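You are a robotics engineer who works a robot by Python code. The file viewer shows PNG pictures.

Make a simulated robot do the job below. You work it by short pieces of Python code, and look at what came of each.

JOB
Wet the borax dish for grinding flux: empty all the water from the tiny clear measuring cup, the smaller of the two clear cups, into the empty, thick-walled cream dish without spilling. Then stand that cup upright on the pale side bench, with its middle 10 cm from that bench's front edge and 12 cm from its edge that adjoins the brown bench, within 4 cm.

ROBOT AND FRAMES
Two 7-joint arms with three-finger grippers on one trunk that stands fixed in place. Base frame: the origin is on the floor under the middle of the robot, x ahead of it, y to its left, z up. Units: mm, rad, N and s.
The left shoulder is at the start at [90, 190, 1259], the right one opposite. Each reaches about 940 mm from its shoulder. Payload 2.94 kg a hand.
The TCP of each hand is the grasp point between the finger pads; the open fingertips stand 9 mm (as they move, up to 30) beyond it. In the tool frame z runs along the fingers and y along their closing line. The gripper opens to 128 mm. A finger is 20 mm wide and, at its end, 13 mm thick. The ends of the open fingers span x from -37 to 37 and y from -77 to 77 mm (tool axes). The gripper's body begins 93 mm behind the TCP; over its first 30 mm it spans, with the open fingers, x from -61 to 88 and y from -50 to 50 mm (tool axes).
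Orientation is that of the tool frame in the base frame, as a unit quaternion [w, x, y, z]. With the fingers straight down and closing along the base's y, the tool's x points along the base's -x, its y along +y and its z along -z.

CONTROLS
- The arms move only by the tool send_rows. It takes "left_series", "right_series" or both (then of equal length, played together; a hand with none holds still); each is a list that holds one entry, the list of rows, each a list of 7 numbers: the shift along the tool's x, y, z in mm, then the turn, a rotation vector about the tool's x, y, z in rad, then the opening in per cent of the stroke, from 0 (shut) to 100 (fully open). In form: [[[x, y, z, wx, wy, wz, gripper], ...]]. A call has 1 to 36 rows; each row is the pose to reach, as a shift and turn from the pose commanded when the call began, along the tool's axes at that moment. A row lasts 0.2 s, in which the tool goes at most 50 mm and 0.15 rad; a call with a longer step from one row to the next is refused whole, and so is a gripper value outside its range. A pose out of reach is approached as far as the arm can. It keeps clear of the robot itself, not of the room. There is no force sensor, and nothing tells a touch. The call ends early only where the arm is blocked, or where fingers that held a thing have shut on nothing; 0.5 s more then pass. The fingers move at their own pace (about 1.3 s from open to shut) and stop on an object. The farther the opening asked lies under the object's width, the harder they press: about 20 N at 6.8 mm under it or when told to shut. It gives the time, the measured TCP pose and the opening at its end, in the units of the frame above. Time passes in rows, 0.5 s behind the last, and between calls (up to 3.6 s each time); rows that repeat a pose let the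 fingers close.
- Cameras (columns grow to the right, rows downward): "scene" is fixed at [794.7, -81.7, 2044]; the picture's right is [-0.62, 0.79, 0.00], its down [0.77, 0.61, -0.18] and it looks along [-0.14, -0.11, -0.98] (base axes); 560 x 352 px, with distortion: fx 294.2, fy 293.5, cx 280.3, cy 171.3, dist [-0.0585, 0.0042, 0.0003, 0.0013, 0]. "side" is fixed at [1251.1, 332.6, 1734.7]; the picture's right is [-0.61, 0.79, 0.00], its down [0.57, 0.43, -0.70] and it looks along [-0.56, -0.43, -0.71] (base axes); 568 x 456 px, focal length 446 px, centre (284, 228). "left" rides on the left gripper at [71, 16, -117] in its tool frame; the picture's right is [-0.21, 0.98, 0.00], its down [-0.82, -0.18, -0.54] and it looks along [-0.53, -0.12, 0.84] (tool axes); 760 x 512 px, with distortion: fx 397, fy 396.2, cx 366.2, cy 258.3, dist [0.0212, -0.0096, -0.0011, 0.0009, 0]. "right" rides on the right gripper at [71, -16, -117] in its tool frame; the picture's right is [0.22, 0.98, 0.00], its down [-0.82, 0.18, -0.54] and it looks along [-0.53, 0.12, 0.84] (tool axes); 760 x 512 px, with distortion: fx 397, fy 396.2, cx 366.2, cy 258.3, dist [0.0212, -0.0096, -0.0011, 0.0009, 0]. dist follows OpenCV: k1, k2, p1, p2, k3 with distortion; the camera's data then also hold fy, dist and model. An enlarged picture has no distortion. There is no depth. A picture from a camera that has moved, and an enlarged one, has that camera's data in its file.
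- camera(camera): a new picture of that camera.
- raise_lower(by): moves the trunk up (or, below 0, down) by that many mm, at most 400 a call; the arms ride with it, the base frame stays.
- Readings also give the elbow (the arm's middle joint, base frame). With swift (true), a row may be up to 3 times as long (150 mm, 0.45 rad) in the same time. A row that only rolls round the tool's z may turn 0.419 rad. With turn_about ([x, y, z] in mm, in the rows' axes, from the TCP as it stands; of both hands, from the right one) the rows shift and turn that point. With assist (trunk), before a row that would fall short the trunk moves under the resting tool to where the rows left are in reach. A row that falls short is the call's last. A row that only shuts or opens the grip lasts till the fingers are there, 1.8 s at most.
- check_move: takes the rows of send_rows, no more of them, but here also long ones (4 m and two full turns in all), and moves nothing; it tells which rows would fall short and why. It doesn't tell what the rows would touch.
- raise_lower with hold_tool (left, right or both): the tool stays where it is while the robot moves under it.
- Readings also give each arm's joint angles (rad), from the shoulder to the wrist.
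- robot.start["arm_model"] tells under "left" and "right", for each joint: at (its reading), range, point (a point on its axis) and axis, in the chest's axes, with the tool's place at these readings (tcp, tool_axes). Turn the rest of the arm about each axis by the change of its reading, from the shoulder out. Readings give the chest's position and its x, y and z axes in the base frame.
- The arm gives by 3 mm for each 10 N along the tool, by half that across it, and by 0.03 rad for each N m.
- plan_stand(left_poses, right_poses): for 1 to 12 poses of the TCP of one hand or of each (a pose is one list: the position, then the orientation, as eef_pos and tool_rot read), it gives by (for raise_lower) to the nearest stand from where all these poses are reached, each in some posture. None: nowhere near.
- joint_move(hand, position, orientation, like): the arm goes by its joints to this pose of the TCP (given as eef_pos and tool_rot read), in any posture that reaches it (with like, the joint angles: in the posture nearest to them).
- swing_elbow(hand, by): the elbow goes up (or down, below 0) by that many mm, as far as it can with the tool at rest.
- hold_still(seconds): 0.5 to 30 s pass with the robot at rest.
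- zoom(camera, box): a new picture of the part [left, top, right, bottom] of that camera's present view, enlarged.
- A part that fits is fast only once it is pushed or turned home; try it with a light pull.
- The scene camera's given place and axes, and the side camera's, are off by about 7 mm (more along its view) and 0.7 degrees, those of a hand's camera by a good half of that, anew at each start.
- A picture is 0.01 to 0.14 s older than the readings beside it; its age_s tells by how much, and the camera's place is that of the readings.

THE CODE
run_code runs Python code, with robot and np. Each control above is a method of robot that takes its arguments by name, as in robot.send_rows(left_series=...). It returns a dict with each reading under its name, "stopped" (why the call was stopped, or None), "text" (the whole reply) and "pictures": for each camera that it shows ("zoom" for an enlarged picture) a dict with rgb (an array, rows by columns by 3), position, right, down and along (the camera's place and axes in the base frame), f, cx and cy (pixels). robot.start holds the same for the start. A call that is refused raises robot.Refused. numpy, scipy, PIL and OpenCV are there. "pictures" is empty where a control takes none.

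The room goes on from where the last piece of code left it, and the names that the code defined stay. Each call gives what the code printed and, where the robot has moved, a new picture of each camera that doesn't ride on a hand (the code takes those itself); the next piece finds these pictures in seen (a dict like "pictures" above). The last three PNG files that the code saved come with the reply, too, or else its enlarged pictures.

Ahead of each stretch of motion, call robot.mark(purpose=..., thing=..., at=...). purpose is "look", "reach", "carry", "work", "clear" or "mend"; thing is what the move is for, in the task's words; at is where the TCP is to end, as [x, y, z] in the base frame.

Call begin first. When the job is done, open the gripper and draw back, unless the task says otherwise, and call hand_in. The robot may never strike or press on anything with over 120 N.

Request:
begin()

```text
The code runs in /workdir/runs/start0.
clock: 0.0
left_eef_pos: [407.0, 67.5, 1222.2]
left_tool_rot: [0.0, -0.001, 1.0, 0.0]
left_width: 127.9
left_joint angles: [1.948, 1.061, -0.798, 2.128, -1.136, 1.929, -1.52]
left_elbow: [396.1, 379.0, 1328.3]
right_eef_pos: [374.6, -313.7, 1268.9]
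right_tool_rot: [0.0, 0.0, 1.0, 0.0]
right_width: 128.0
right_joint angles: [0.756, 2.046, 0.218, 2.054, 2.236, -1.805, 0.756]
right_elbow: [121.5, -518.0, 1408.7]
trunk travel left (down, up): [-455.0, 92.0]
chest position: [40.5, -0.4, 1249.0]
chest axes: [[0.9158, 0.0002, -0.4017], [-0.0002, 1.0, 0.0], [0.4017, 0.0001, 0.9158]]
at 0 s; pictures: scene, side
```

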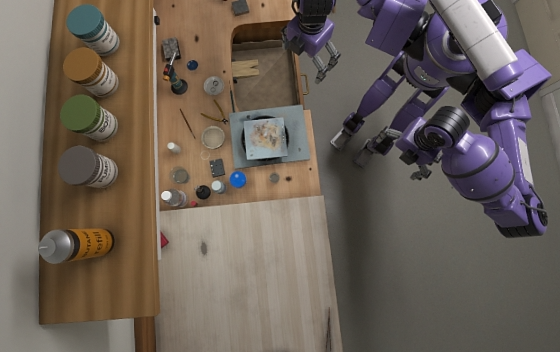

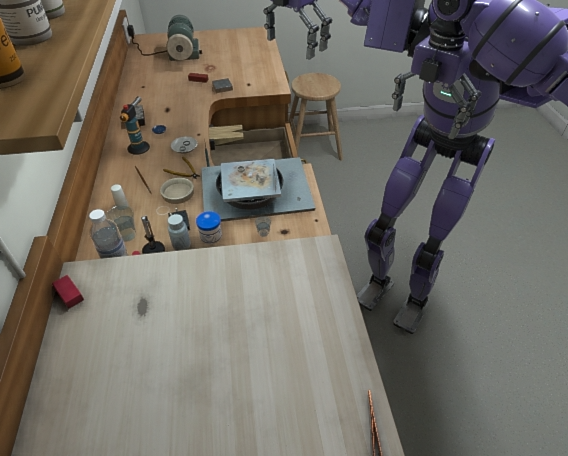

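```python
from PIL import Image
import json
print(robot.start.keys())
print(robot.start['text'])
print(robot.start['arm_model'])
for k,p in robot.start['pictures'].items():
    print(k,{a:b for a,b in p.items() if a!='rgb'})
z1=robot.zoom(camera='scene',box=[150,60,330,220])
z2=robot.zoom(camera='side',box=[80,110,330,290])
for z in (z1,z2):
    print({a:(b if a!='rgb' else b.shape) for a,b in z['pictures']['zoom'].items()})
```

```text
dict_keys(['stopped', 'text', 'clock', 'left_eef_pos', 'left_tool_rot', 'left_width', 'left_joint angles', 'left_elbow', 'right_eef_pos', 'right_tool_rot', 'right_width', 'right_joint angles', 'right_elbow', 'trunk travel left (down, up)', 'chest position', 'chest axes', 'pictures', 'arm_model'])
clock: 0.0
left_eef_pos: [407.0, 67.5, 1222.2]
left_tool_rot: [0.0, -0.001, 1.0, 0.0]
left_width: 127.9
left_joint angles: [1.948, 1.061, -0.798, 2.128, -1.136, 1.929, -1.52]
left_elbow: [396.1, 379.0, 1328.3]
right_eef_pos: [374.6, -313.7, 1268.9]
right_tool_rot: [0.0, 0.0, 1.0, 0.0]
right_width: 128.0
right_joint angles: [0.756, 2.046, 0.218, 2.054, 2.236, -1.805, 0.756]
right_elbow: [121.5, -518.0, 1408.7]
trunk travel left (down, up): [-455.0, 92.0]
chest position: [40.5, -0.4, 1249.0]
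chest axes: [[0.9158, 0.0002, -0.4017], [-0.0002, 1.0, 0.0], [0.4017, 0.0001, 0.9158]]
{'left': {'at': [1.94761, 1.06186, -0.79674, 2.12721, -1.13603, 1.92929, -1.51931], 'range': [[-1.15192, 2.96706], [-0.40143, 2.56563], [-2.56563, 2.56563], [0.03491, 2.51327], [-2.86234, 2.86234], [-2.00713, 2.00713], [-3.00197, 3.00197]], 'point': [[20.0, 125.6, 0.0], [40.1, 189.9, 28.2], [113.5, 253.3, 78.2], [291.3, 378.1, 215.1], [292.7, 280.8, 270.4], [250.7, 67.1, 339.6], [272.8, 67.1, 289.2]], 'axis': [[0.0, -0.9553, -0.2955], [-0.368, -0.2748, 0.8883], [-0.6728, -0.5807, -0.4583], [0.7118, -0.3391, -0.6151], [0.184, 0.9352, -0.3027], [0.9146, -0.05, 0.4013], [-0.4017, 0.0003, 0.9158]], 'slides': [False, False, False, False, False, False, False], 'tcp': [346.3, 67.0, 121.6], 'tool_axes': [[-0.9158, -0.0014, -0.4017], [-0.0012, 1.0, -0.0009], [0.4017, -0.0003, -0.9158]]}, 'right': {'at': [0.7559, 2.04483, 0.21729, 2.05355, 2.23594, -1.8045, 0.75485], 'range': [[-1.15192, 2.96706], [-0.40143, 2.56563], [-2.56563, 2.56563], [0.03491, 2.51327], [-2.86234, 2.86234], [-2.00713, 2.00713], [-3.00197, 3.00197]], 'point': [[20.0, -125.6, 0.0], [34.8, -196.9, 5.6], [21.8, -295.5, 50.5], [9.2, -517.1, 179.6], [73.9, -466.3, 255.7], [200.8, -314.0, 369.2], [222.9, -314.0, 318.9]], 'axis': [[0.0, -0.9553, 0.2955], [-0.7276, -0.2027, -0.6553], [-0.1188, -0.9037, 0.4114], [-0.8166, 0.3246, 0.4773], [0.5554, 0.6669, 0.4968], [0.6276, -0.7281, 0.2757], [0.4021, -0.0001, -0.9156]], 'slides': [False, False, False, False, False, False, False], 'tcp': [296.5, -314.0, 151.3], 'tool_axes': [[-0.9156, -0.0003, -0.4021], [-0.0003, 1.0, -0.0002], [0.4021, -0.0001, -0.9156]]}}
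scene {'position': array([ 794.7,  -81.7, 2044. ]), 'right': array([-0.6183,  0.7859,  0.    ]), 'down': array([ 0.7735,  0.6085, -0.1772]), 'along': array([-0.1393, -0.1096, -0.9842]), 'f': 294.2, 'cx': 280.3, 'cy': 171.3, 'fy': 293.5, 'dist': array([-0.0585,  0.0042,  0.0003,  0.0013,  0.    ]), 'model': 'radial', 'age_s': 0.048}
right {'position': array([ 304. , -329.8, 1383.7]), 'right': array([-0.2163,  0.9763, -0.0022]), 'down': array([0.8209, 0.1831, 0.5408]), 'along': array([ 0.5284,  0.1151, -0.8411]), 'f': 397.0, 'cx': 366.2, 'cy': 258.3, 'fy': 396.2, 'dist': array([ 0.0212, -0.0096, -0.0011,  0.0009,  0.    ]), 'model': 'radial', 'age_s': 0.044}
left {'position': array([ 337.8,   83.6, 1337.7]), 'right': array([2.119e-01, 9.772e-01, 6.000e-04]), 'down': array([ 0.8212, -0.1784,  0.542 ]), 'along': array([ 0.5298, -0.1144, -0.8404]), 'f': 397.0, 'cx': 366.2, 'cy': 258.3, 'fy': 396.2, 'dist': array([ 0.0212, -0.0096, -0.0011,  0.0009,  0.    ]), 'model': 'radial', 'age_s': 0.028}
side {'position': array([1251.1,  332.6, 1734.7]), 'right': array([-0.607 ,  0.7947,  0.    ]), 'down': array([ 0.5673,  0.4333, -0.7003]), 'along': array([-0.5565, -0.4251, -0.7138]), 'f': 446.4, 'cx': 284.0, 'cy': 228.0, 'age_s': 0.05}
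{'position': array([ 794.7,  -81.7, 2044. ]), 'right': array([-0.6183,  0.7859,  0.    ]), 'down': array([ 0.7735,  0.6085, -0.1772]), 'along': array([-0.1393, -0.1096, -0.9842]), 'f': 629.6, 'cx': 369.0, 'cy': 243.9, 'age_s': 0.048, 'rgb': (350, 560, 3)}
{'position': array([1251.1,  332.6, 1734.7]), 'right': array([-0.607 ,  0.7947,  0.    ]), 'down': array([ 0.5673,  0.4333, -0.7003]), 'along': array([-0.5565, -0.4251, -0.7138]), 'f': 1014.3, 'cx': 463.5, 'cy': 291.6, 'age_s': 0.05, 'rgb': (456, 568, 3)}
at 0 s; pictures: 002_zoom.png, 003_zoom.png
```

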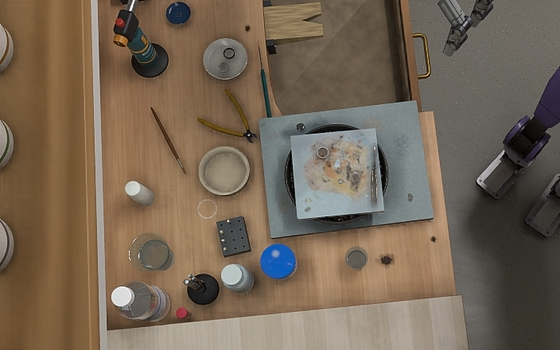

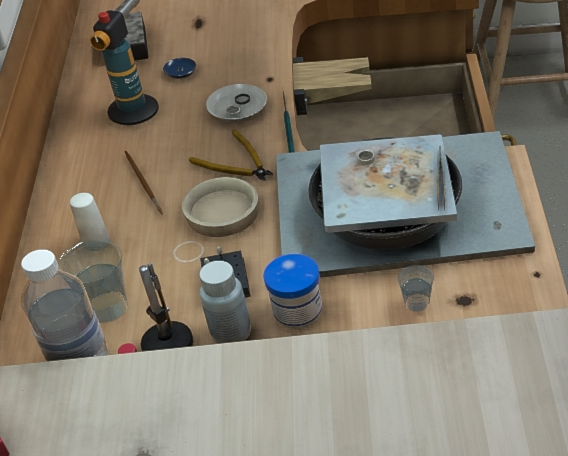

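```python
def save(p,name,scale=1):
    im=Image.fromarray(np.asarray(p['rgb']).astype('uint8'))
    if scale!=1: im=im.resize((int(im.width*scale),int(im.height*scale)),Image.LANCZOS)
    im.save(name)
L0=robot.camera(camera='left')['pictures']['left']
R0=robot.camera(camera='right')['pictures']['right']
save(L0,'L0.png',1.5);save(R0,'R0.png',1.5)
```

```text
at 0 s; pictures: L0.png, R0.png
```

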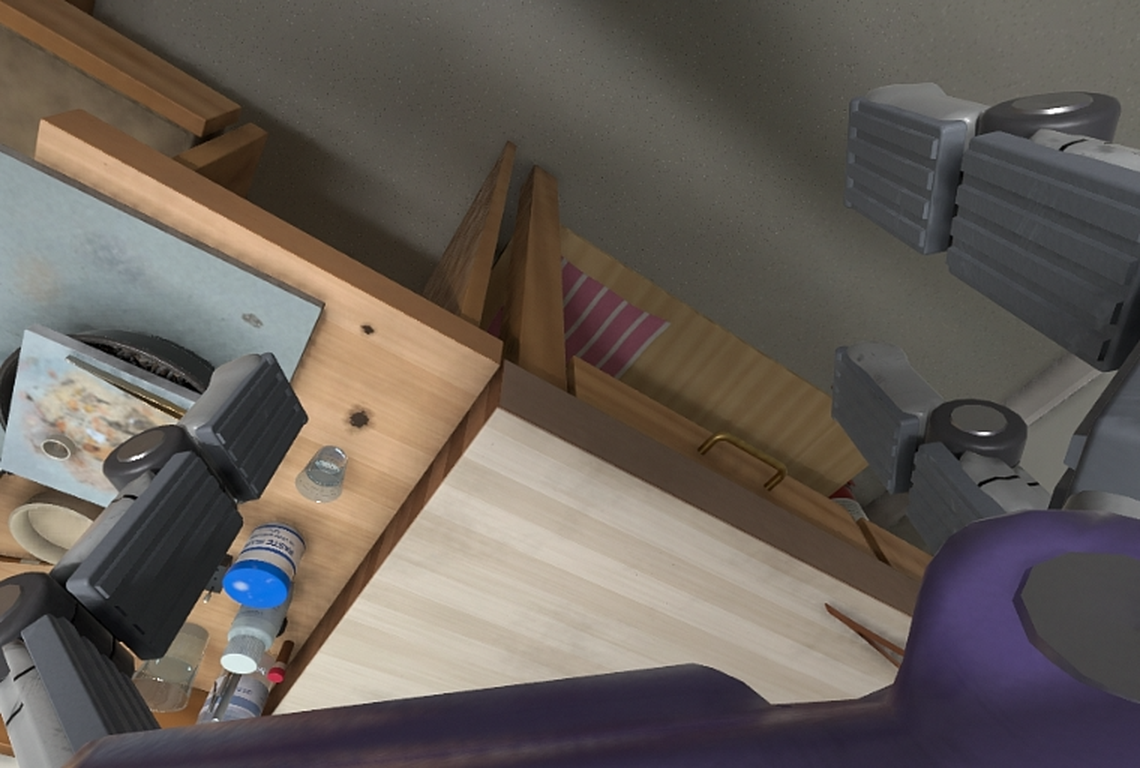

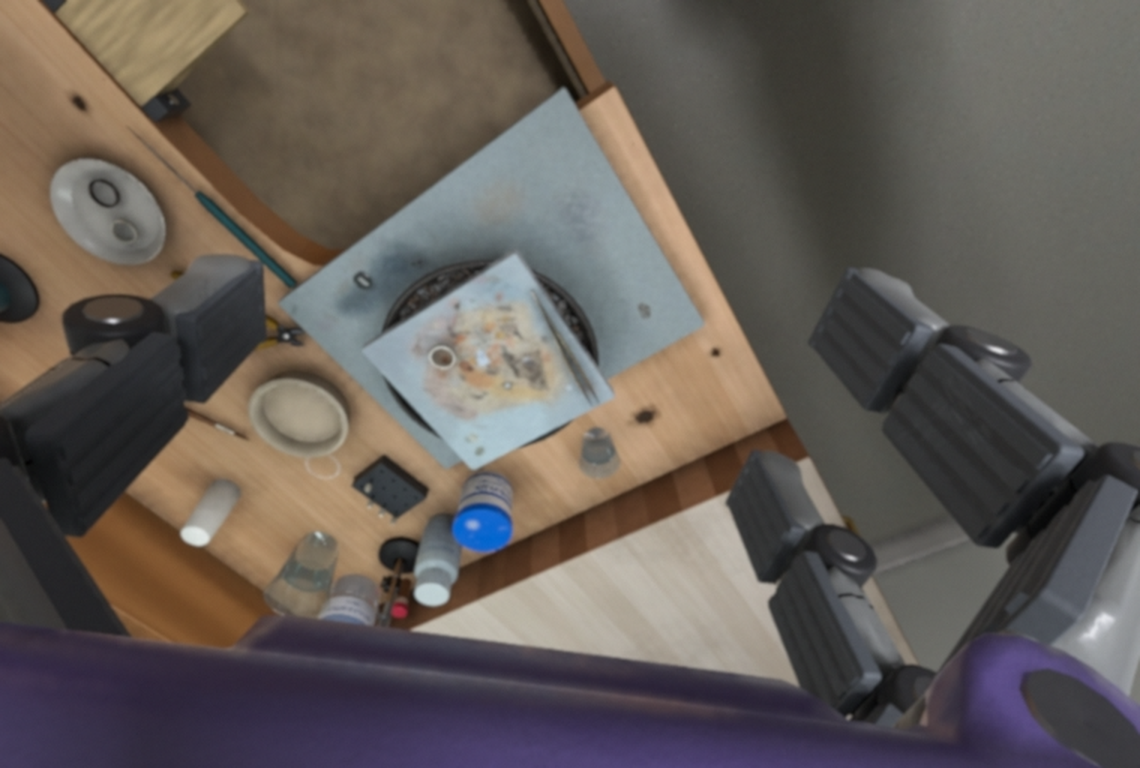

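```python
import cv2
from scipy.spatial.transform import Rotation as Rot
from scipy.optimize import least_squares
S0=robot.start['pictures']['scene']; D0=robot.start['pictures']['side']
def Kd(p):
    return np.array([[p['f'],0,p['cx']],[0,p.get('fy',p['f']),p['cy']],[0,0,1.]]), np.array(p.get('dist',np.zeros(5)),float)
def Rc(p):
    M=np.array([p['right'],p['down'],p['along']],float)
    u,s,vt=np.linalg.svd(M); return u@vt
def ray(p,uv):
    K,d=Kd(p)
    n=cv2.undistortPoints(np.array([[uv]],float),K,d)[0,0]
    v=Rc(p).T@np.array([n[0],n[1],1]); return np.array(p['position'],float),v/np.linalg.norm(v)
def proj(p,X):
    K,d=Kd(p); X=np.atleast_2d(X).astype(float)
    Xc=(X-p['position'])@Rc(p).T
    return cv2.projectPoints(Xc,np.zeros(3),np.zeros(3),K,d)[0][:,0]
def onz(p,uv,z):
    o,v=ray(p,uv); return o+v*(z-o[2])/v[2]
def tri(obs):
    A=np.zeros((3,3));b=np.zeros(3);rs=[]
    for p,uv in obs:
        o,v=ray(p,uv);M=np.eye(3)-np.outer(v,v);A+=M;b+=M@o;rs.append((o,M))
    X=np.linalg.solve(A,b)
    return X,[round(float(np.linalg.norm(M@(X-o))),1) for o,M in rs]
np.set_printoptions(precision=3,suppress=True,linewidth=150)
def zoom(cam,box,name=None,scale=1):
    p=robot.zoom(camera=cam,box=box)['pictures']['zoom']
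    if name: save(p,name,scale)
    return p
print(tri([(S0,(274,178)),(D0,(263,227)),(L0,(323/1.5,475/1.5)),(R0,(599/1.5,453/1.5))]))
cL=zoom('left',[155,276,275,356],'cL.png',1.4)
cR=zoom('right',[340,262,460,342],'cR.png',1.4)
cD=zoom('side',[220,192,306,262],'cD.png',1.6)
```

```text
(array([ 658.378, -201.686,  919.719]), [15.3, 12.5, 6.1, 1.9])
at 0 s; pictures: cL.png, cR.png, cD.png
```

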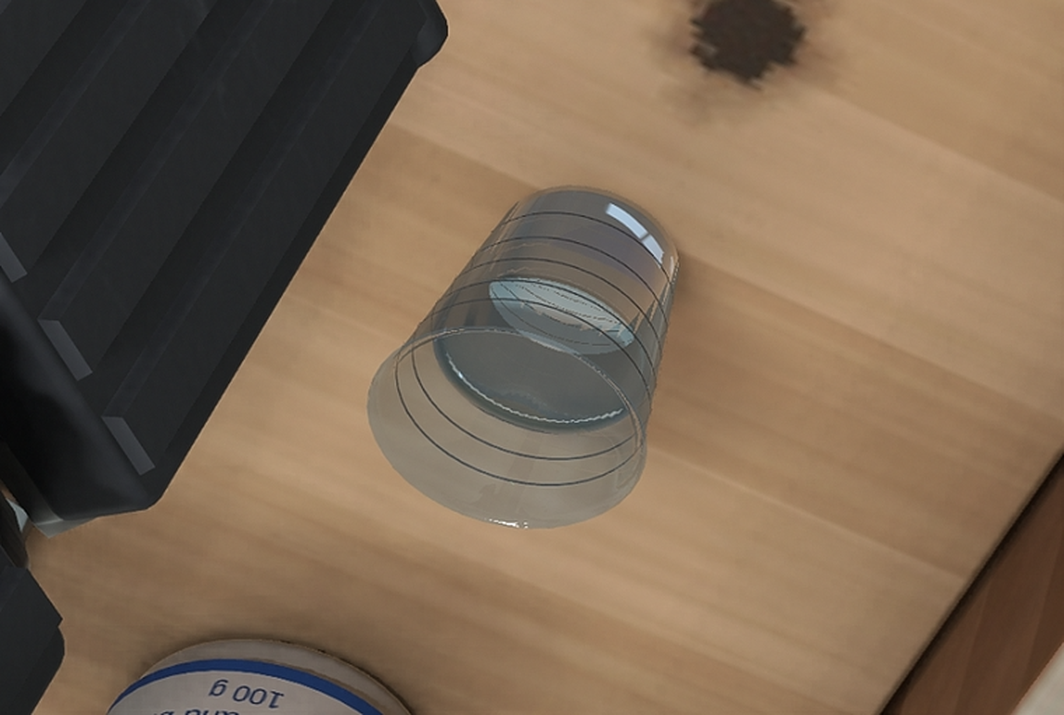

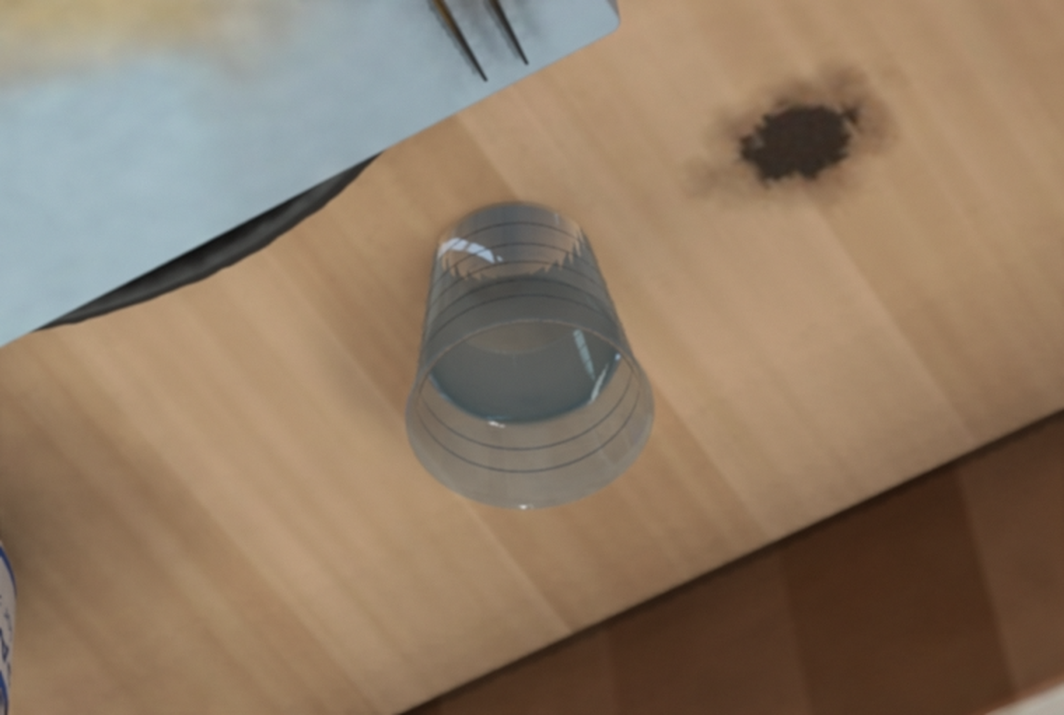

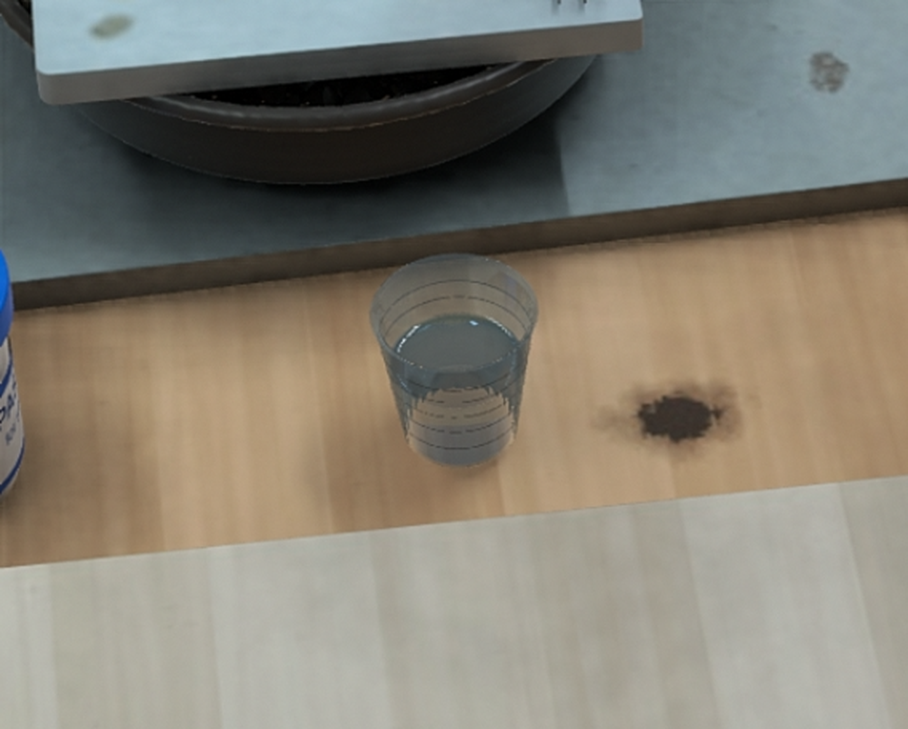

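```python
aL=zoom('left',[0,170,360,412],'aL.png',1.6)
aR=zoom('right',[220,150,560,380],'aR.png',1.6)
aD=zoom('side',[190,145,345,269],'aD.png',2)
```

```text
at 0 s; pictures: aL.png, aR.png, aD.png
```

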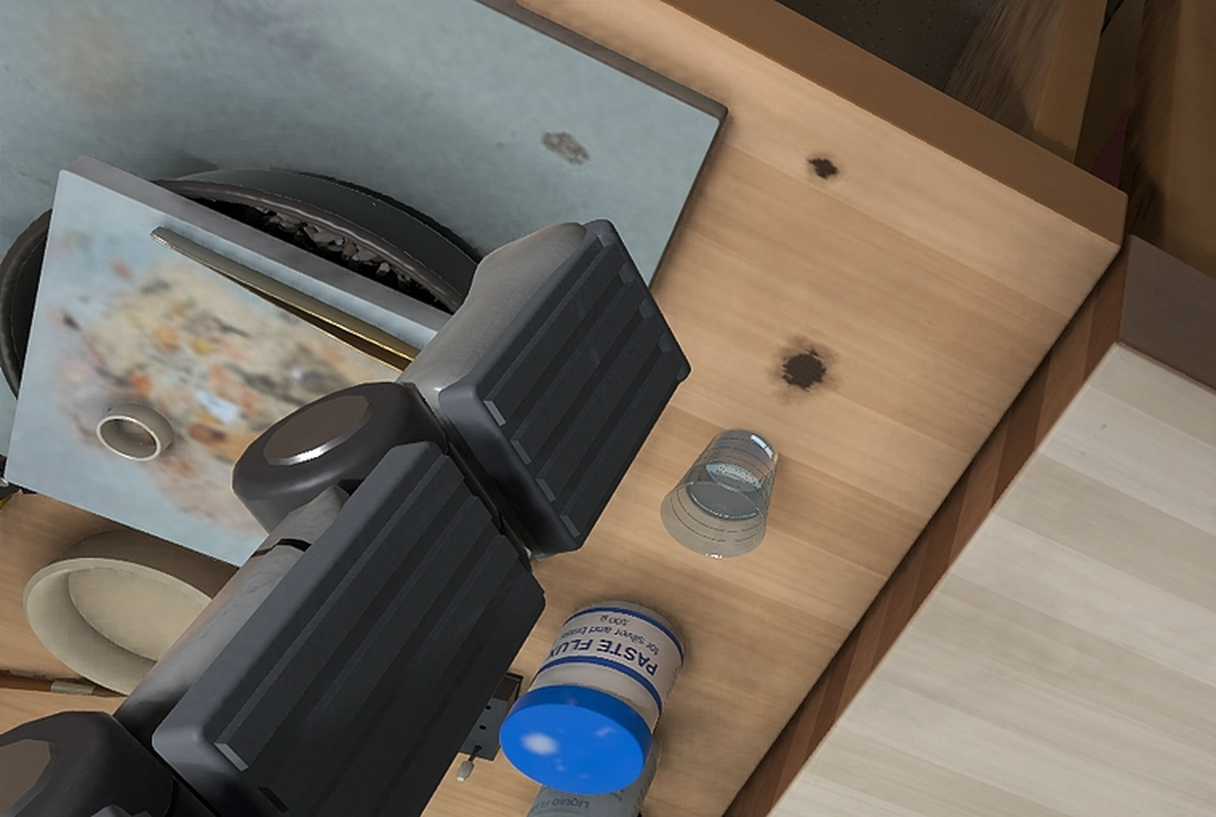

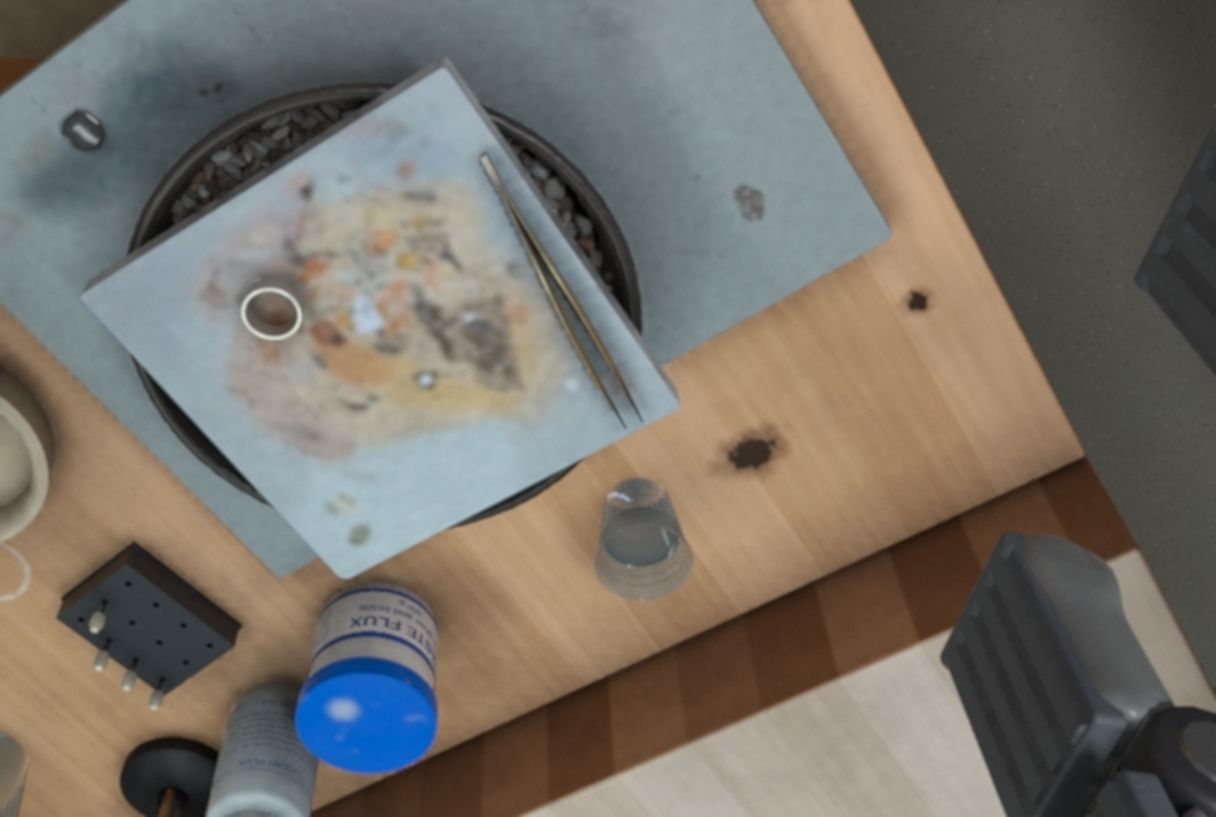

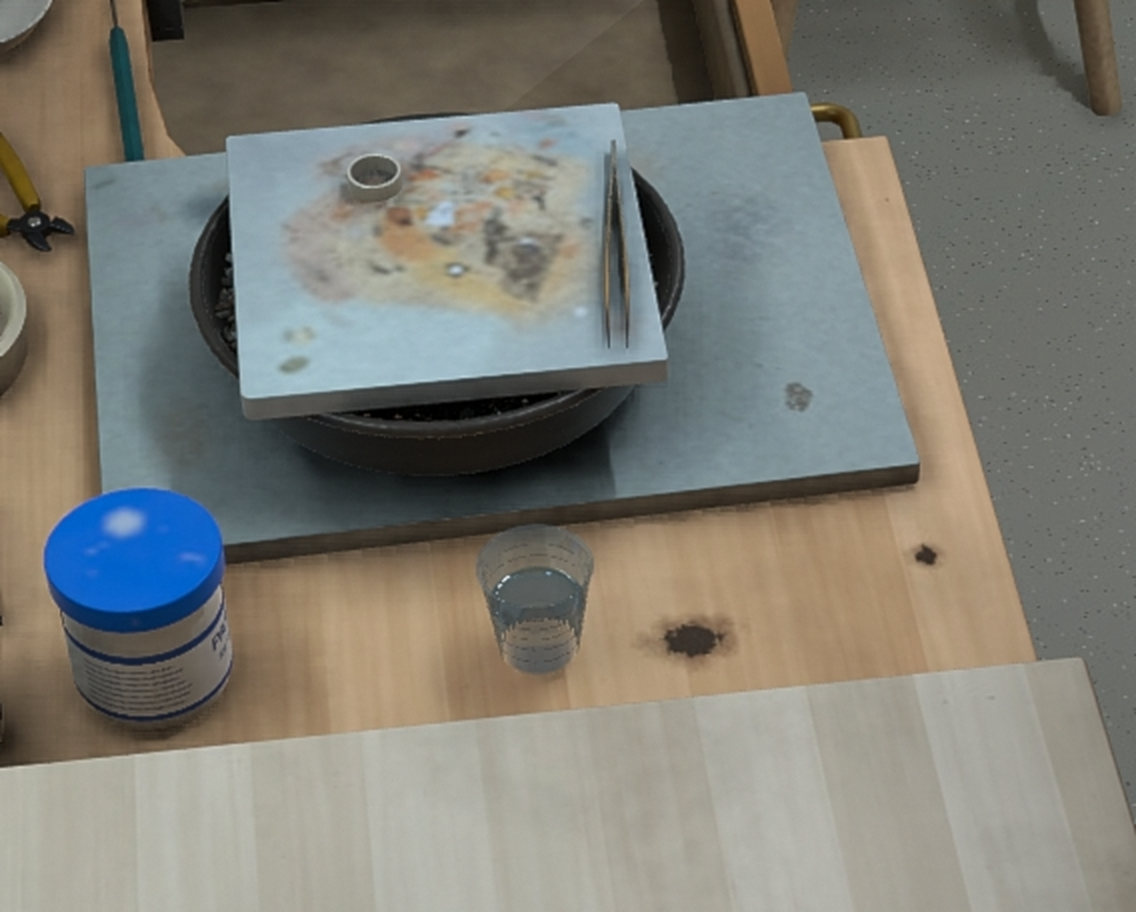

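```python
aS=zoom('scene',[175,105,335,205],'aS.png',2.2)
bD=zoom('side',[130,150,240,238],'bD.png',2)
bR=zoom('right',[110,210,350,372],'bR.png',1.6)
```

```text
at 0 s; pictures: aS.png, bD.png, bR.png
```

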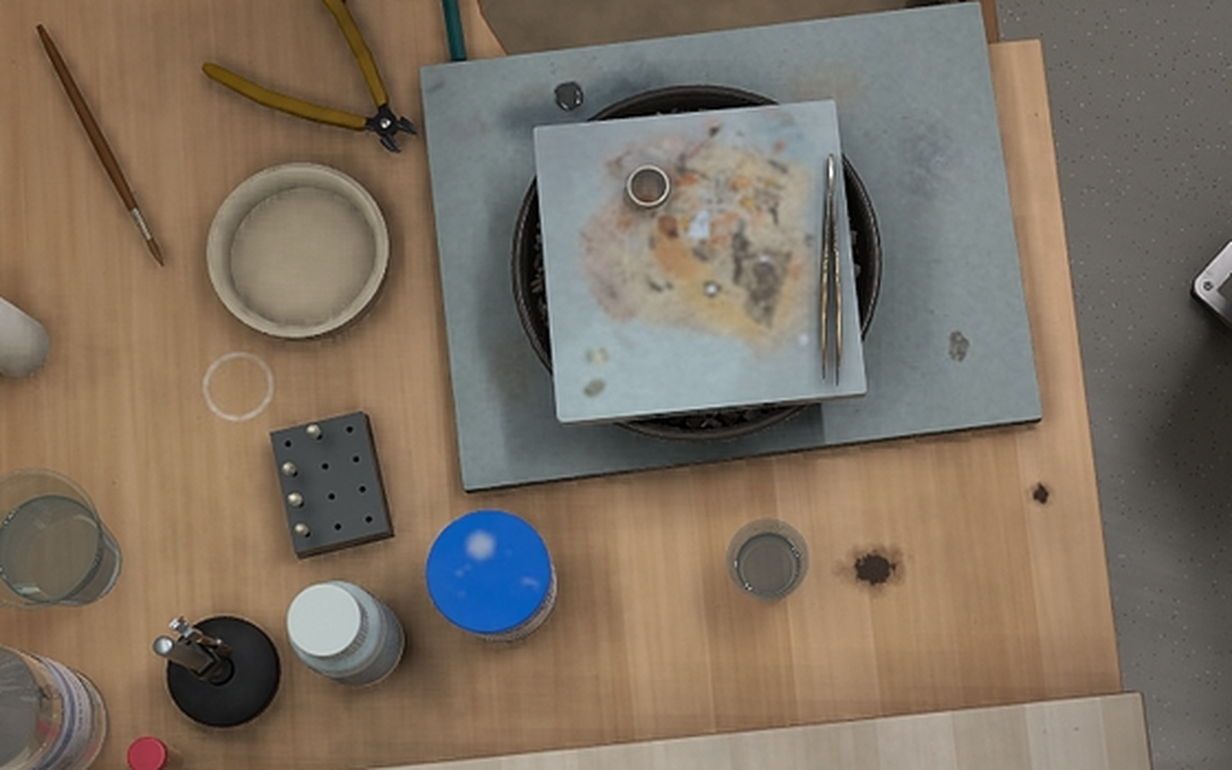

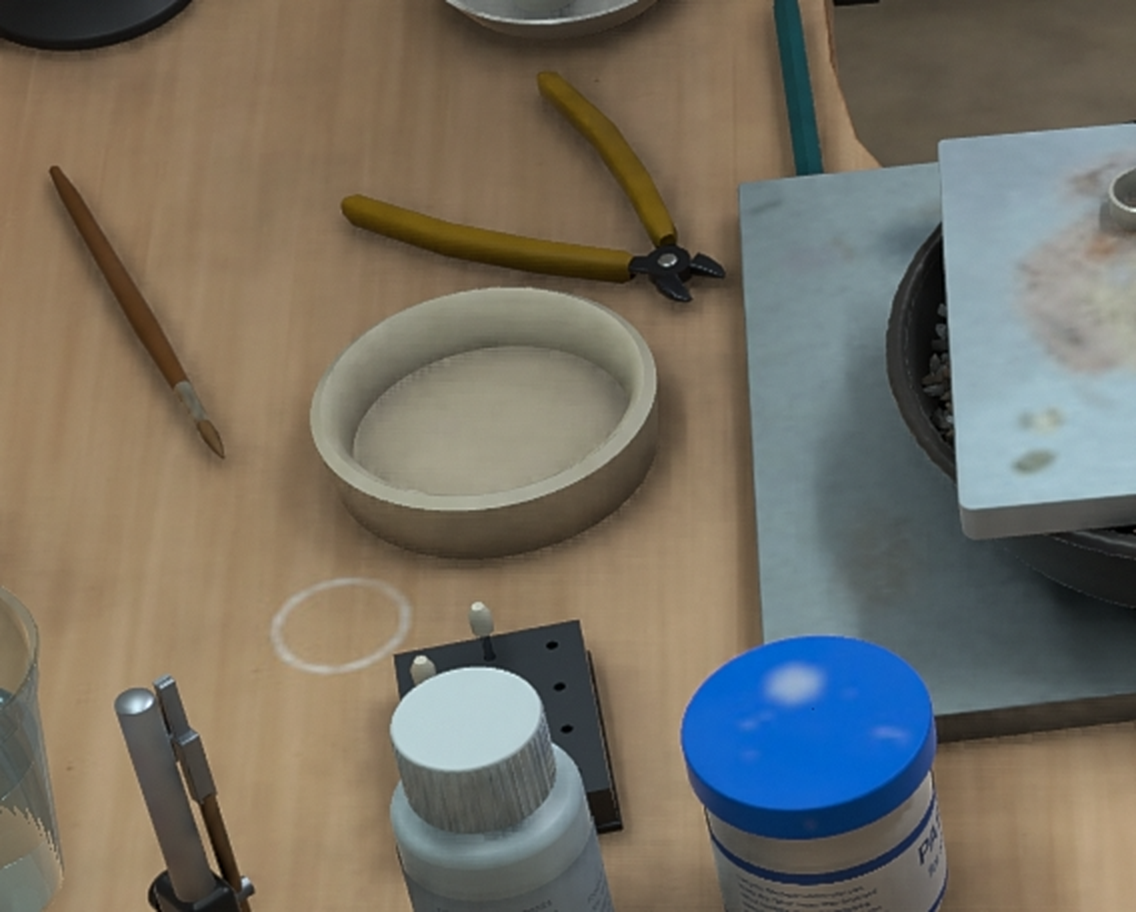

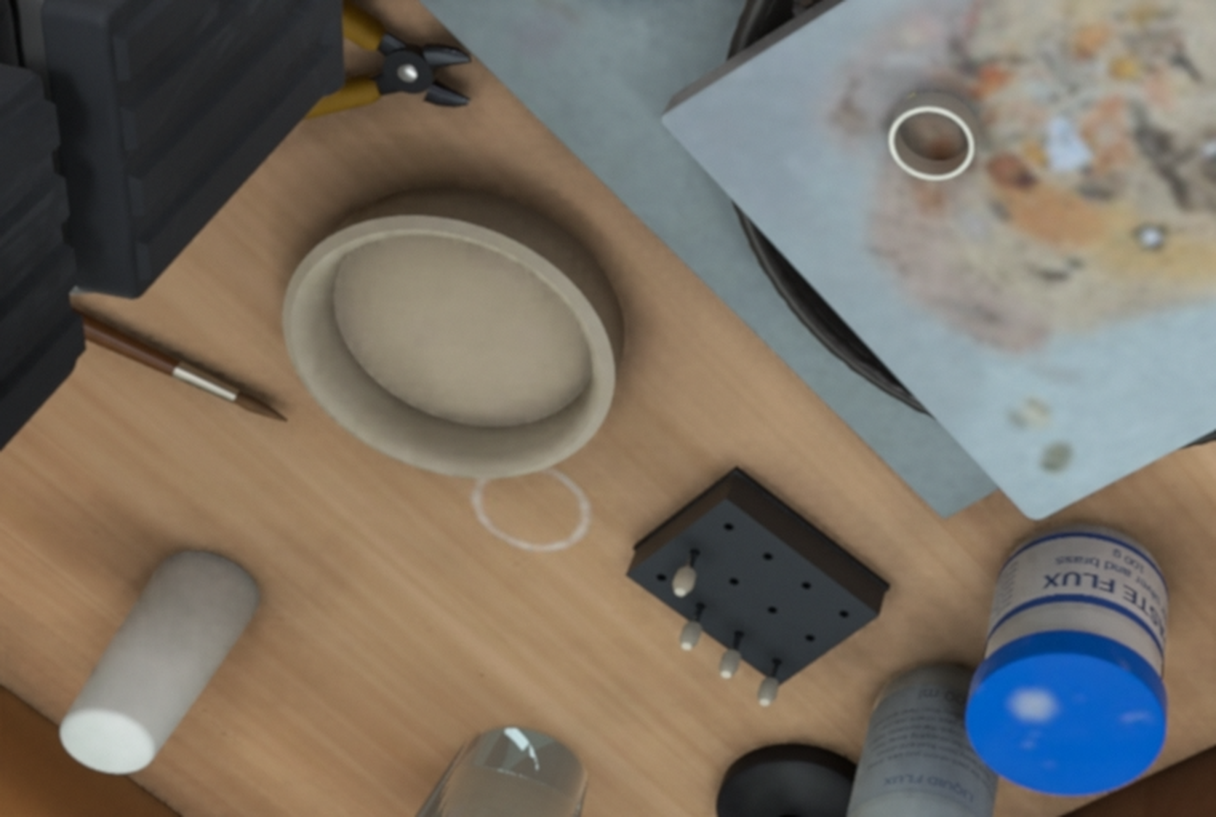

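```python
PIC={'aL':(aL,1.6,'L'),'aR':(aR,1.6,'R'),'aD':(aD,2,'D'),'aS':(aS,2.2,'S'),'bD':(bD,2,'D'),'bR':(bR,1.6,'R'),
 'cL':(cL,1.4,'L'),'cR':(cR,1.4,'R'),'cD':(cD,1.6,'D'),'L0':(L0,1.5,'L'),'R0':(R0,1.5,'R'),'S0':(S0,1,'S'),'D0':(D0,1,'D'),
 'z1':(z1['pictures']['zoom'],1,'S'),'z2':(z2['pictures']['zoom'],1,'D')}
F={
'knot':{'aL':(803,370),'aR':(751,453),'aD':(692,640),'aS':(874,569)},
'knot2':{'aL':(823,167),'aR':(918,300),'aD':(926,554),'aS':(1041,493)},
'stain':{'aL':(565,148),'aR':(750,203),'aD':(797,397),'aS':(959,346)},
'matFL':{'aL':(720,121),'aR':(889,237),'aD':(919,463),'aS':(1041,418)},
'palecorner':{'aL':(1118,343),'aR':(1138,550),'aD':(1082,659),'aS':(1141,692)},
'boardFR':{'aL':(62,170),'aR':(444,66),'aD':(617,103),'aS':(834,100)},
'boardBR':{'aR':(82,296),'aD':(227,138),'aS':(534,127),'bR':(662,120),'bD':(939,142)},
'boardBL':{'aR':(344,579),'aD':(243,400),'aS':(559,419),'bR':(1036,520),'bD':(962,510)},
'boardFL':{'aR':(678,407),'aD':(667,359),'aS':(866,392)},
'ring':{'aL':(130,438),'aR':(271,313),'aD':(374,171),'aS':(648,186),'bR':(931,143)},
'lidspot':{'aL':(540,743),'aR':(342,709),'aD':(124,522),'aS':(481,544),'bD':(795,683),'bR':(1033,705)},
'pivot':{'aD':(34,222),'aS':(386,124),'bD':(668,260),'bR':(408,73)},
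'brushtip':{'aS':(162,265),'bD':(223,457),'bR':(287,420)},
'wring':{'aS':(238,386),'bD':(341,625),'bR':(531,508)},
'spot':{'aR':(359,534),'aD':(293,365),'aS':(594,387),'bD':(1034,461),'bR':(1056,457)},
'cuprim':{'cL':(507,428),'cR':(530,414),'cD':(454,313),'aS':(767,558)},
'dishrim':{'aS':(298,250),'bD':(484,398),'bR':(449,346)},
'matFR':{'aD':(805,94),'aS':(979,2),'R0':(564,88)},
'matBR':{'aD':(85,168),'aS':(420,67),'R0':(281,302)},
'benchFR':{'aD':(886,138),'aS':(1040,41),'R0':(614,87),'L0':(40,120)},
}
cams=['L','R','S','D']
def corr(p,c,x):
    i=cams.index(c); q=dict(p); dR=Rot.from_rotvec(x[6*i+3:6*i+6]).as_matrix()
    q['position']=np.array(p['position'])+x[6*i:6*i+3]
    for k in('right','down','along'): q[k]=dR@np.array(p[k])
    return q
def UV(n,uv): s=PIC[n][1]; return ((uv[0]+.5)/s-.5,(uv[1]+.5)/s-.5)
names=list(F)
X0=np.array([tri([(PIC[n][0],UV(n,uv)) for n,uv in F[k].items()])[0] for k in names])
def res(x):
    r=[]
    P={n:corr(v[0],v[2],x) for n,v in PIC.items()}
    X=x[24:].reshape(-1,3)
    for k,Xk in zip(names,X):
        for n,uv in F[k].items():
            o,v=ray(P[n],UV(n,uv)); d=Xk-o; r+=list((d-v*(v@d))/0.6)
    for i,c in enumerate(cams):
        s=(2.5,0.005) if c in 'LR' else (5,0.008)
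        r+=list(x[6*i:6*i+3]/s[0])+list(x[6*i+3:6*i+6]/s[1])
    g=lambda k:X[names.index(k)][2]
    for grp in (['knot','knot2','wring','benchFR'],['boardFR','boardBR','boardBL','boardFL','spot'],['stain','matFL','matFR','matBR']):
        zz=np.array([g(k) for k in grp]); r+=list((zz-zz.mean())/0.5)
    return np.array(r)
sol=least_squares(res,np.r_[np.zeros(24),X0.ravel()],x_scale=np.r_[np.tile([1,1,1,.002,.002,.002],4),np.ones(X0.size)],loss='soft_l1')
xb=sol.x
print(xb[:24].reshape(4,6))
P={n:corr(v[0],v[2],xb) for n,v in PIC.items()}
def T(d): return tri([(P[n],UV(n,uv)) for n,uv in d.items()])
def Z(n,uv,z): return onz(P[n],UV(n,uv),z)
for k in names: print(k,*T(F[k]))
```

```text
[[  1.79   -4.216  -2.816  -0.001  -0.012   0.001]
 [ -2.988   1.589   5.931   0.004   0.005  -0.001]
 [ -2.547   2.118 -11.734   0.007   0.015   0.017]
 [  7.258   1.333   3.493  -0.003  -0.005  -0.001]]
knot [ 619.817 -157.783  897.886] [0.2, 0.2, 0.1, 0.3]
knot2 [ 534.103 -115.46   898.246] [0.3, 0.3, 0.3, 0.1]
stain [ 502.86  -196.446  909.344] [0.1, 0.1, 0.4, 0.4]
matFL [ 505.254 -139.695  908.175] [0.4, 0.7, 0.5, 0.1]
palecorner [594.021 -15.511 956.775] [0.4, 0.3, 0.3, 0.3]
boardFR [ 456.035 -318.967  962.971] [0.1, 0.2, 0.2, 0.2]
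boardBR [ 563.578 -425.791  963.003] [0.4, 0.1, 0.5, 0.3, 0.2]
boardBL [ 670.243 -318.679  962.262] [0.1, 0.4, 0.8, 0.5, 0.1]
boardFL [ 563.629 -211.792  962.604] [0.6, 0.3, 0.3]
ring [ 551.89  -360.438  970.004] [0.3, 0.1, 0.3, 0.3, 0.3]
lidspot [ 740.934 -308.496  962.27 ] [0.1, 0.4, 0.0, 0.3, 0.2, 0.3]
pivot [ 599.342 -506.596  905.428] [0.2, 0.4, 0.1, 0.3]
brushtip [ 731.354 -546.011  902.608] [0.3, 0.2, 0.1]
wring [ 754.712 -473.714  898.237] [0.1, 0.3, 0.3]
spot [ 646.481 -316.26   962.915] [0.2, 0.2, 0.1, 0.3, 0.2]
cuprim [ 655.543 -198.804  938.972] [0.1, 0.2, 0.3, 0.4]
dishrim [ 681.287 -492.254  916.781] [0.6, 0.3, 0.4]
matFR [ 346.842 -306.173  908.214] [0.1, 0.1, 0.1]
matBR [ 564.359 -511.24   908.152] [0.8, 1.0, 1.7]
benchFR [ 339.337 -269.595  897.866] [0.4, 0.5, 0.3, 0.6]
at 0 s; pictures: none, as the robot has not moved
```

```python
from PIL import ImageDraw
def circ(c,r,n=90):
    t=np.linspace(0,2*np.pi,n); return np.c_[c[0]+r*np.cos(t),c[1]+r*np.sin(t),np.full(n,c[2])]
def overlay(p,curves,name,s=1.5):
    im=Image.fromarray(np.asarray(p['rgb']).astype('uint8')); im=im.resize((int(im.width*s),int(im.height*s)),Image.LANCZOS)
    d=ImageDraw.Draw(im)
    for C,col in curves:
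        uv=(proj(p,C)+.5)*s-.5
        for a in uv: d.ellipse([a[0]-.8,a[1]-.8,a[0]+.8,a[1]+.8],fill=col)
    im.save(name)
cup=np.array([655.5,-198.8]); zb=898
dish=np.array([681.3,-492.3])
for n,pts in {'cL':[(368,405),(647,455),(520,528),(490,327)],'cR':[(405,415),(654,412),(526,509),(533,320)],'cD':[(370,315),(538,310),(456,254)]}.items():
    print(n,[round(np.linalg.norm(Z(n,u,939)[:2]-cup),1) for u in pts])
print('dish outer',[round(np.linalg.norm(Z('bD',u,917)[:2]-dish),1) for u in [(311,420),(657,380),(510,287),(460,510)]])
print('dish inner',[round(np.linalg.norm(Z('bD',u,917)[:2]-dish),1) for u in [(327,420),(641,380),(510,297),(460,496)]])
print('liquid flux cap',T({'aS':(324,620),'bD':(467,719),'R0':(432,592)}))
print('third hand',T({'aS':(163,646),'bD':(134,701)}))
print('cone top',T({'bR':(107,741),'z1':(132,187),'z2':(81,200)}))
print('water bottle',T({'z1':(122,296),'z2':(38,260)}))
print('bur',T({'aS':(314,431),'bD':(479,606),'bR':(682,590)}))
print('lid',Z('aS',(489,571),962.3))
print('torch',T({'z1':(120,22),'z2':(104,16)}))
print('pale edge',Z('aS',(370,769),957),Z('aD',(0,768),957),Z('aL',(770,815),957),Z('aR',(520,816),957),Z('D0',(64,263),957))
print('pale front',Z('aS',(1153,769),957),Z('aD',(1135,822),957),Z('aL',(1215,392),957),Z('L0',(908,615),957),Z('D0',(403,455),957),Z('S0',(340,351),957))
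print('pale foot',Z('aR',(1085,457),898),Z('aR',(320,808),898),Z('aL',(1122,245),898),Z('aL',(725,815),898))
cv=[(circ([*cup,939],19.5),'red'),(circ([*cup,898],14),'yellow'),(circ([*cup,922],16.7),'cyan')]
overlay(P['cL'],cv,'o1.png',1.4);overlay(P['cD'],cv,'o2.png',1.6)
overlay(P['bD'],[(circ([*dish,917],48.5),'red'),(circ([*dish,898],47),'yellow'),(circ([*dish,903],39),'cyan')],'o3.png',2)
```

```text
cL [np.float64(20.4), np.float64(20.7), np.float64(21.0), np.float64(20.0)]
cR [np.float64(20.4), np.float64(20.6), np.float64(20.6), np.float64(19.6)]
cD [np.float64(20.3), np.float64(20.6), np.float64(20.3)]
dish outer [np.float64(46.3), np.float64(47.0), np.float64(47.9), np.float64(45.5)]
dish inner [np.float64(42.0), np.float64(42.6), np.float64(43.5), np.float64(39.9)]
liquid flux cap (array([ 815.281, -335.795,  991.105]), [1.1, 0.9, 0.7])
third hand (array([ 870.825, -377.496, 1016.999]), [0.0, 0.0])
cone top (array([ 811.198, -576.299,  965.523]), [0.5, 0.8, 0.3])
water bottle (array([ 946.563, -427.029, 1057.953]), [0.5, 0.5])
bur (array([ 748.52 , -418.358,  930.791]), [0.9, 0.5, 0.5])
lid [ 748.553 -296.573  962.3  ]
torch (array([ 611.255, -749.626, 1051.359]), [0.4, 0.4])
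pale edge [ 856.899 -279.058  957.   ] [ 842.741 -265.298  957.   ] [ 814.618 -236.66   957.   ] [ 795.745 -220.304  957.   ] [1045.077 -465.06   957.   ]
pale front [619.68   11.326 957.   ] [643.917  35.604 957.   ] [622.005  12.984 957.   ] [931.169 322.578 957.   ] [949.171 336.968 957.   ] [982.233 358.546 957.   ]
pale foot [591.09  -17.679 898.   ] [ 879.008 -306.652  898.   ] [589.902 -16.664 898.   ] [ 883.763 -309.026  898.   ]
at 0 s; pictures: o1.png, o2.png, o3.png
```

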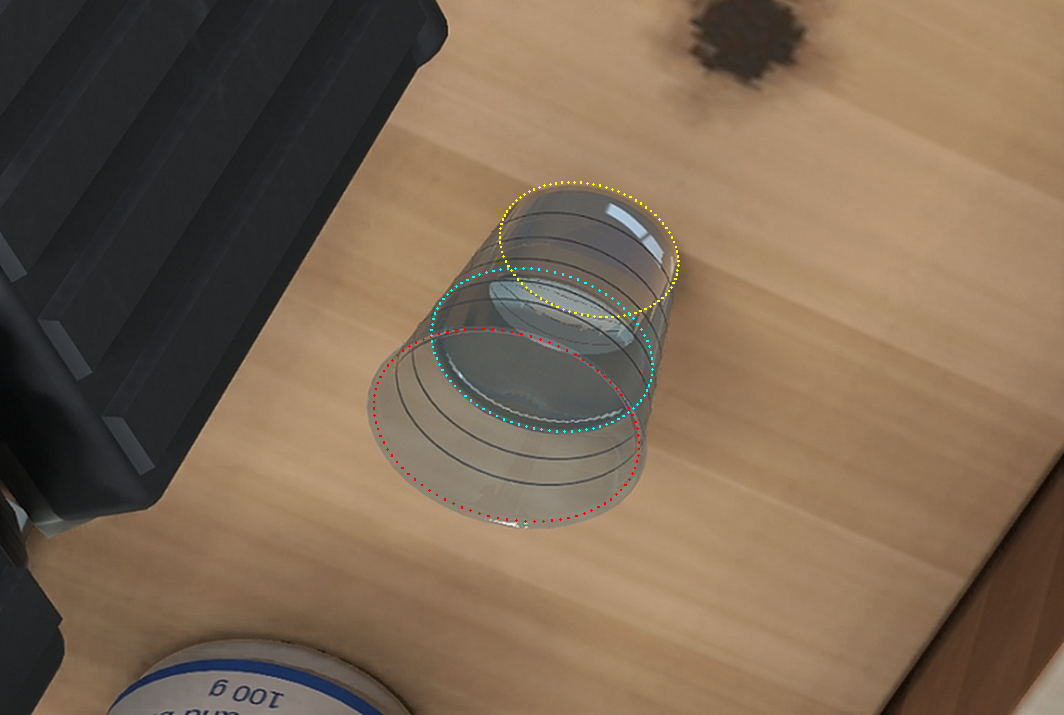

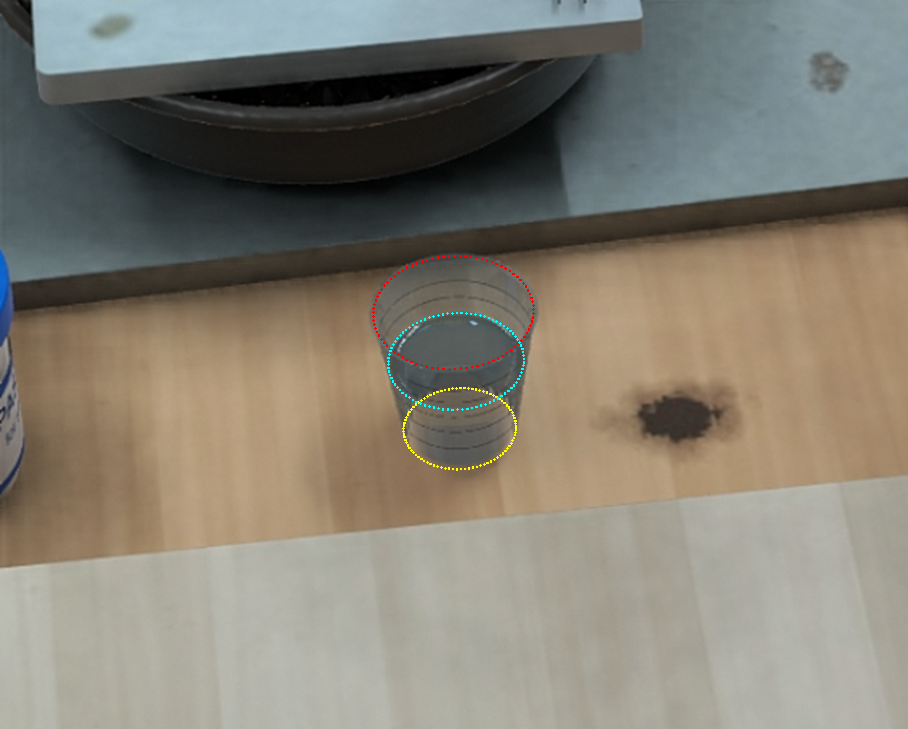

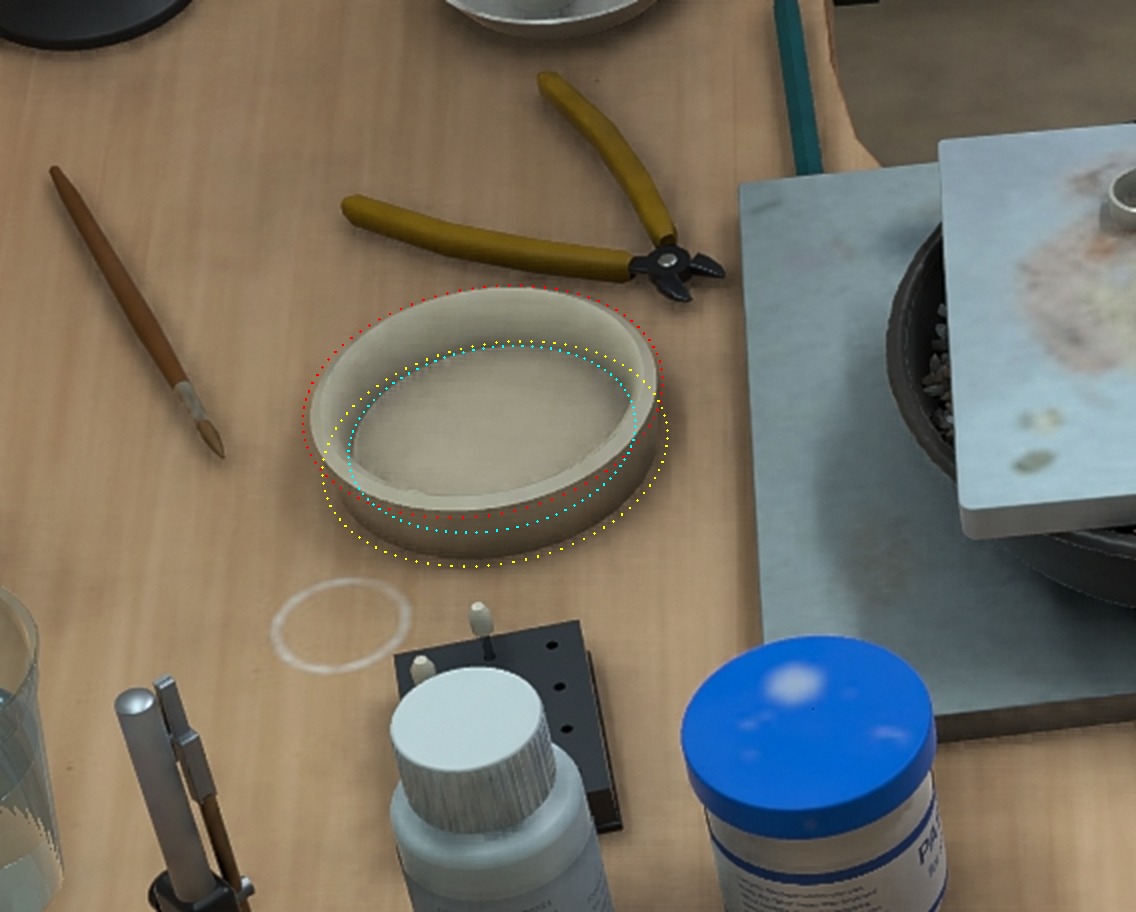

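```python
g1=zoom('side',[255,0,345,72],'g1.png',1.6)
g2=zoom('side',[380,40,500,136],'g2.png',1.6)
g3=zoom('scene',[250,0,390,88],'g3.png',2)
```

```text
at 0 s; pictures: g1.png, g2.png, g3.png
```

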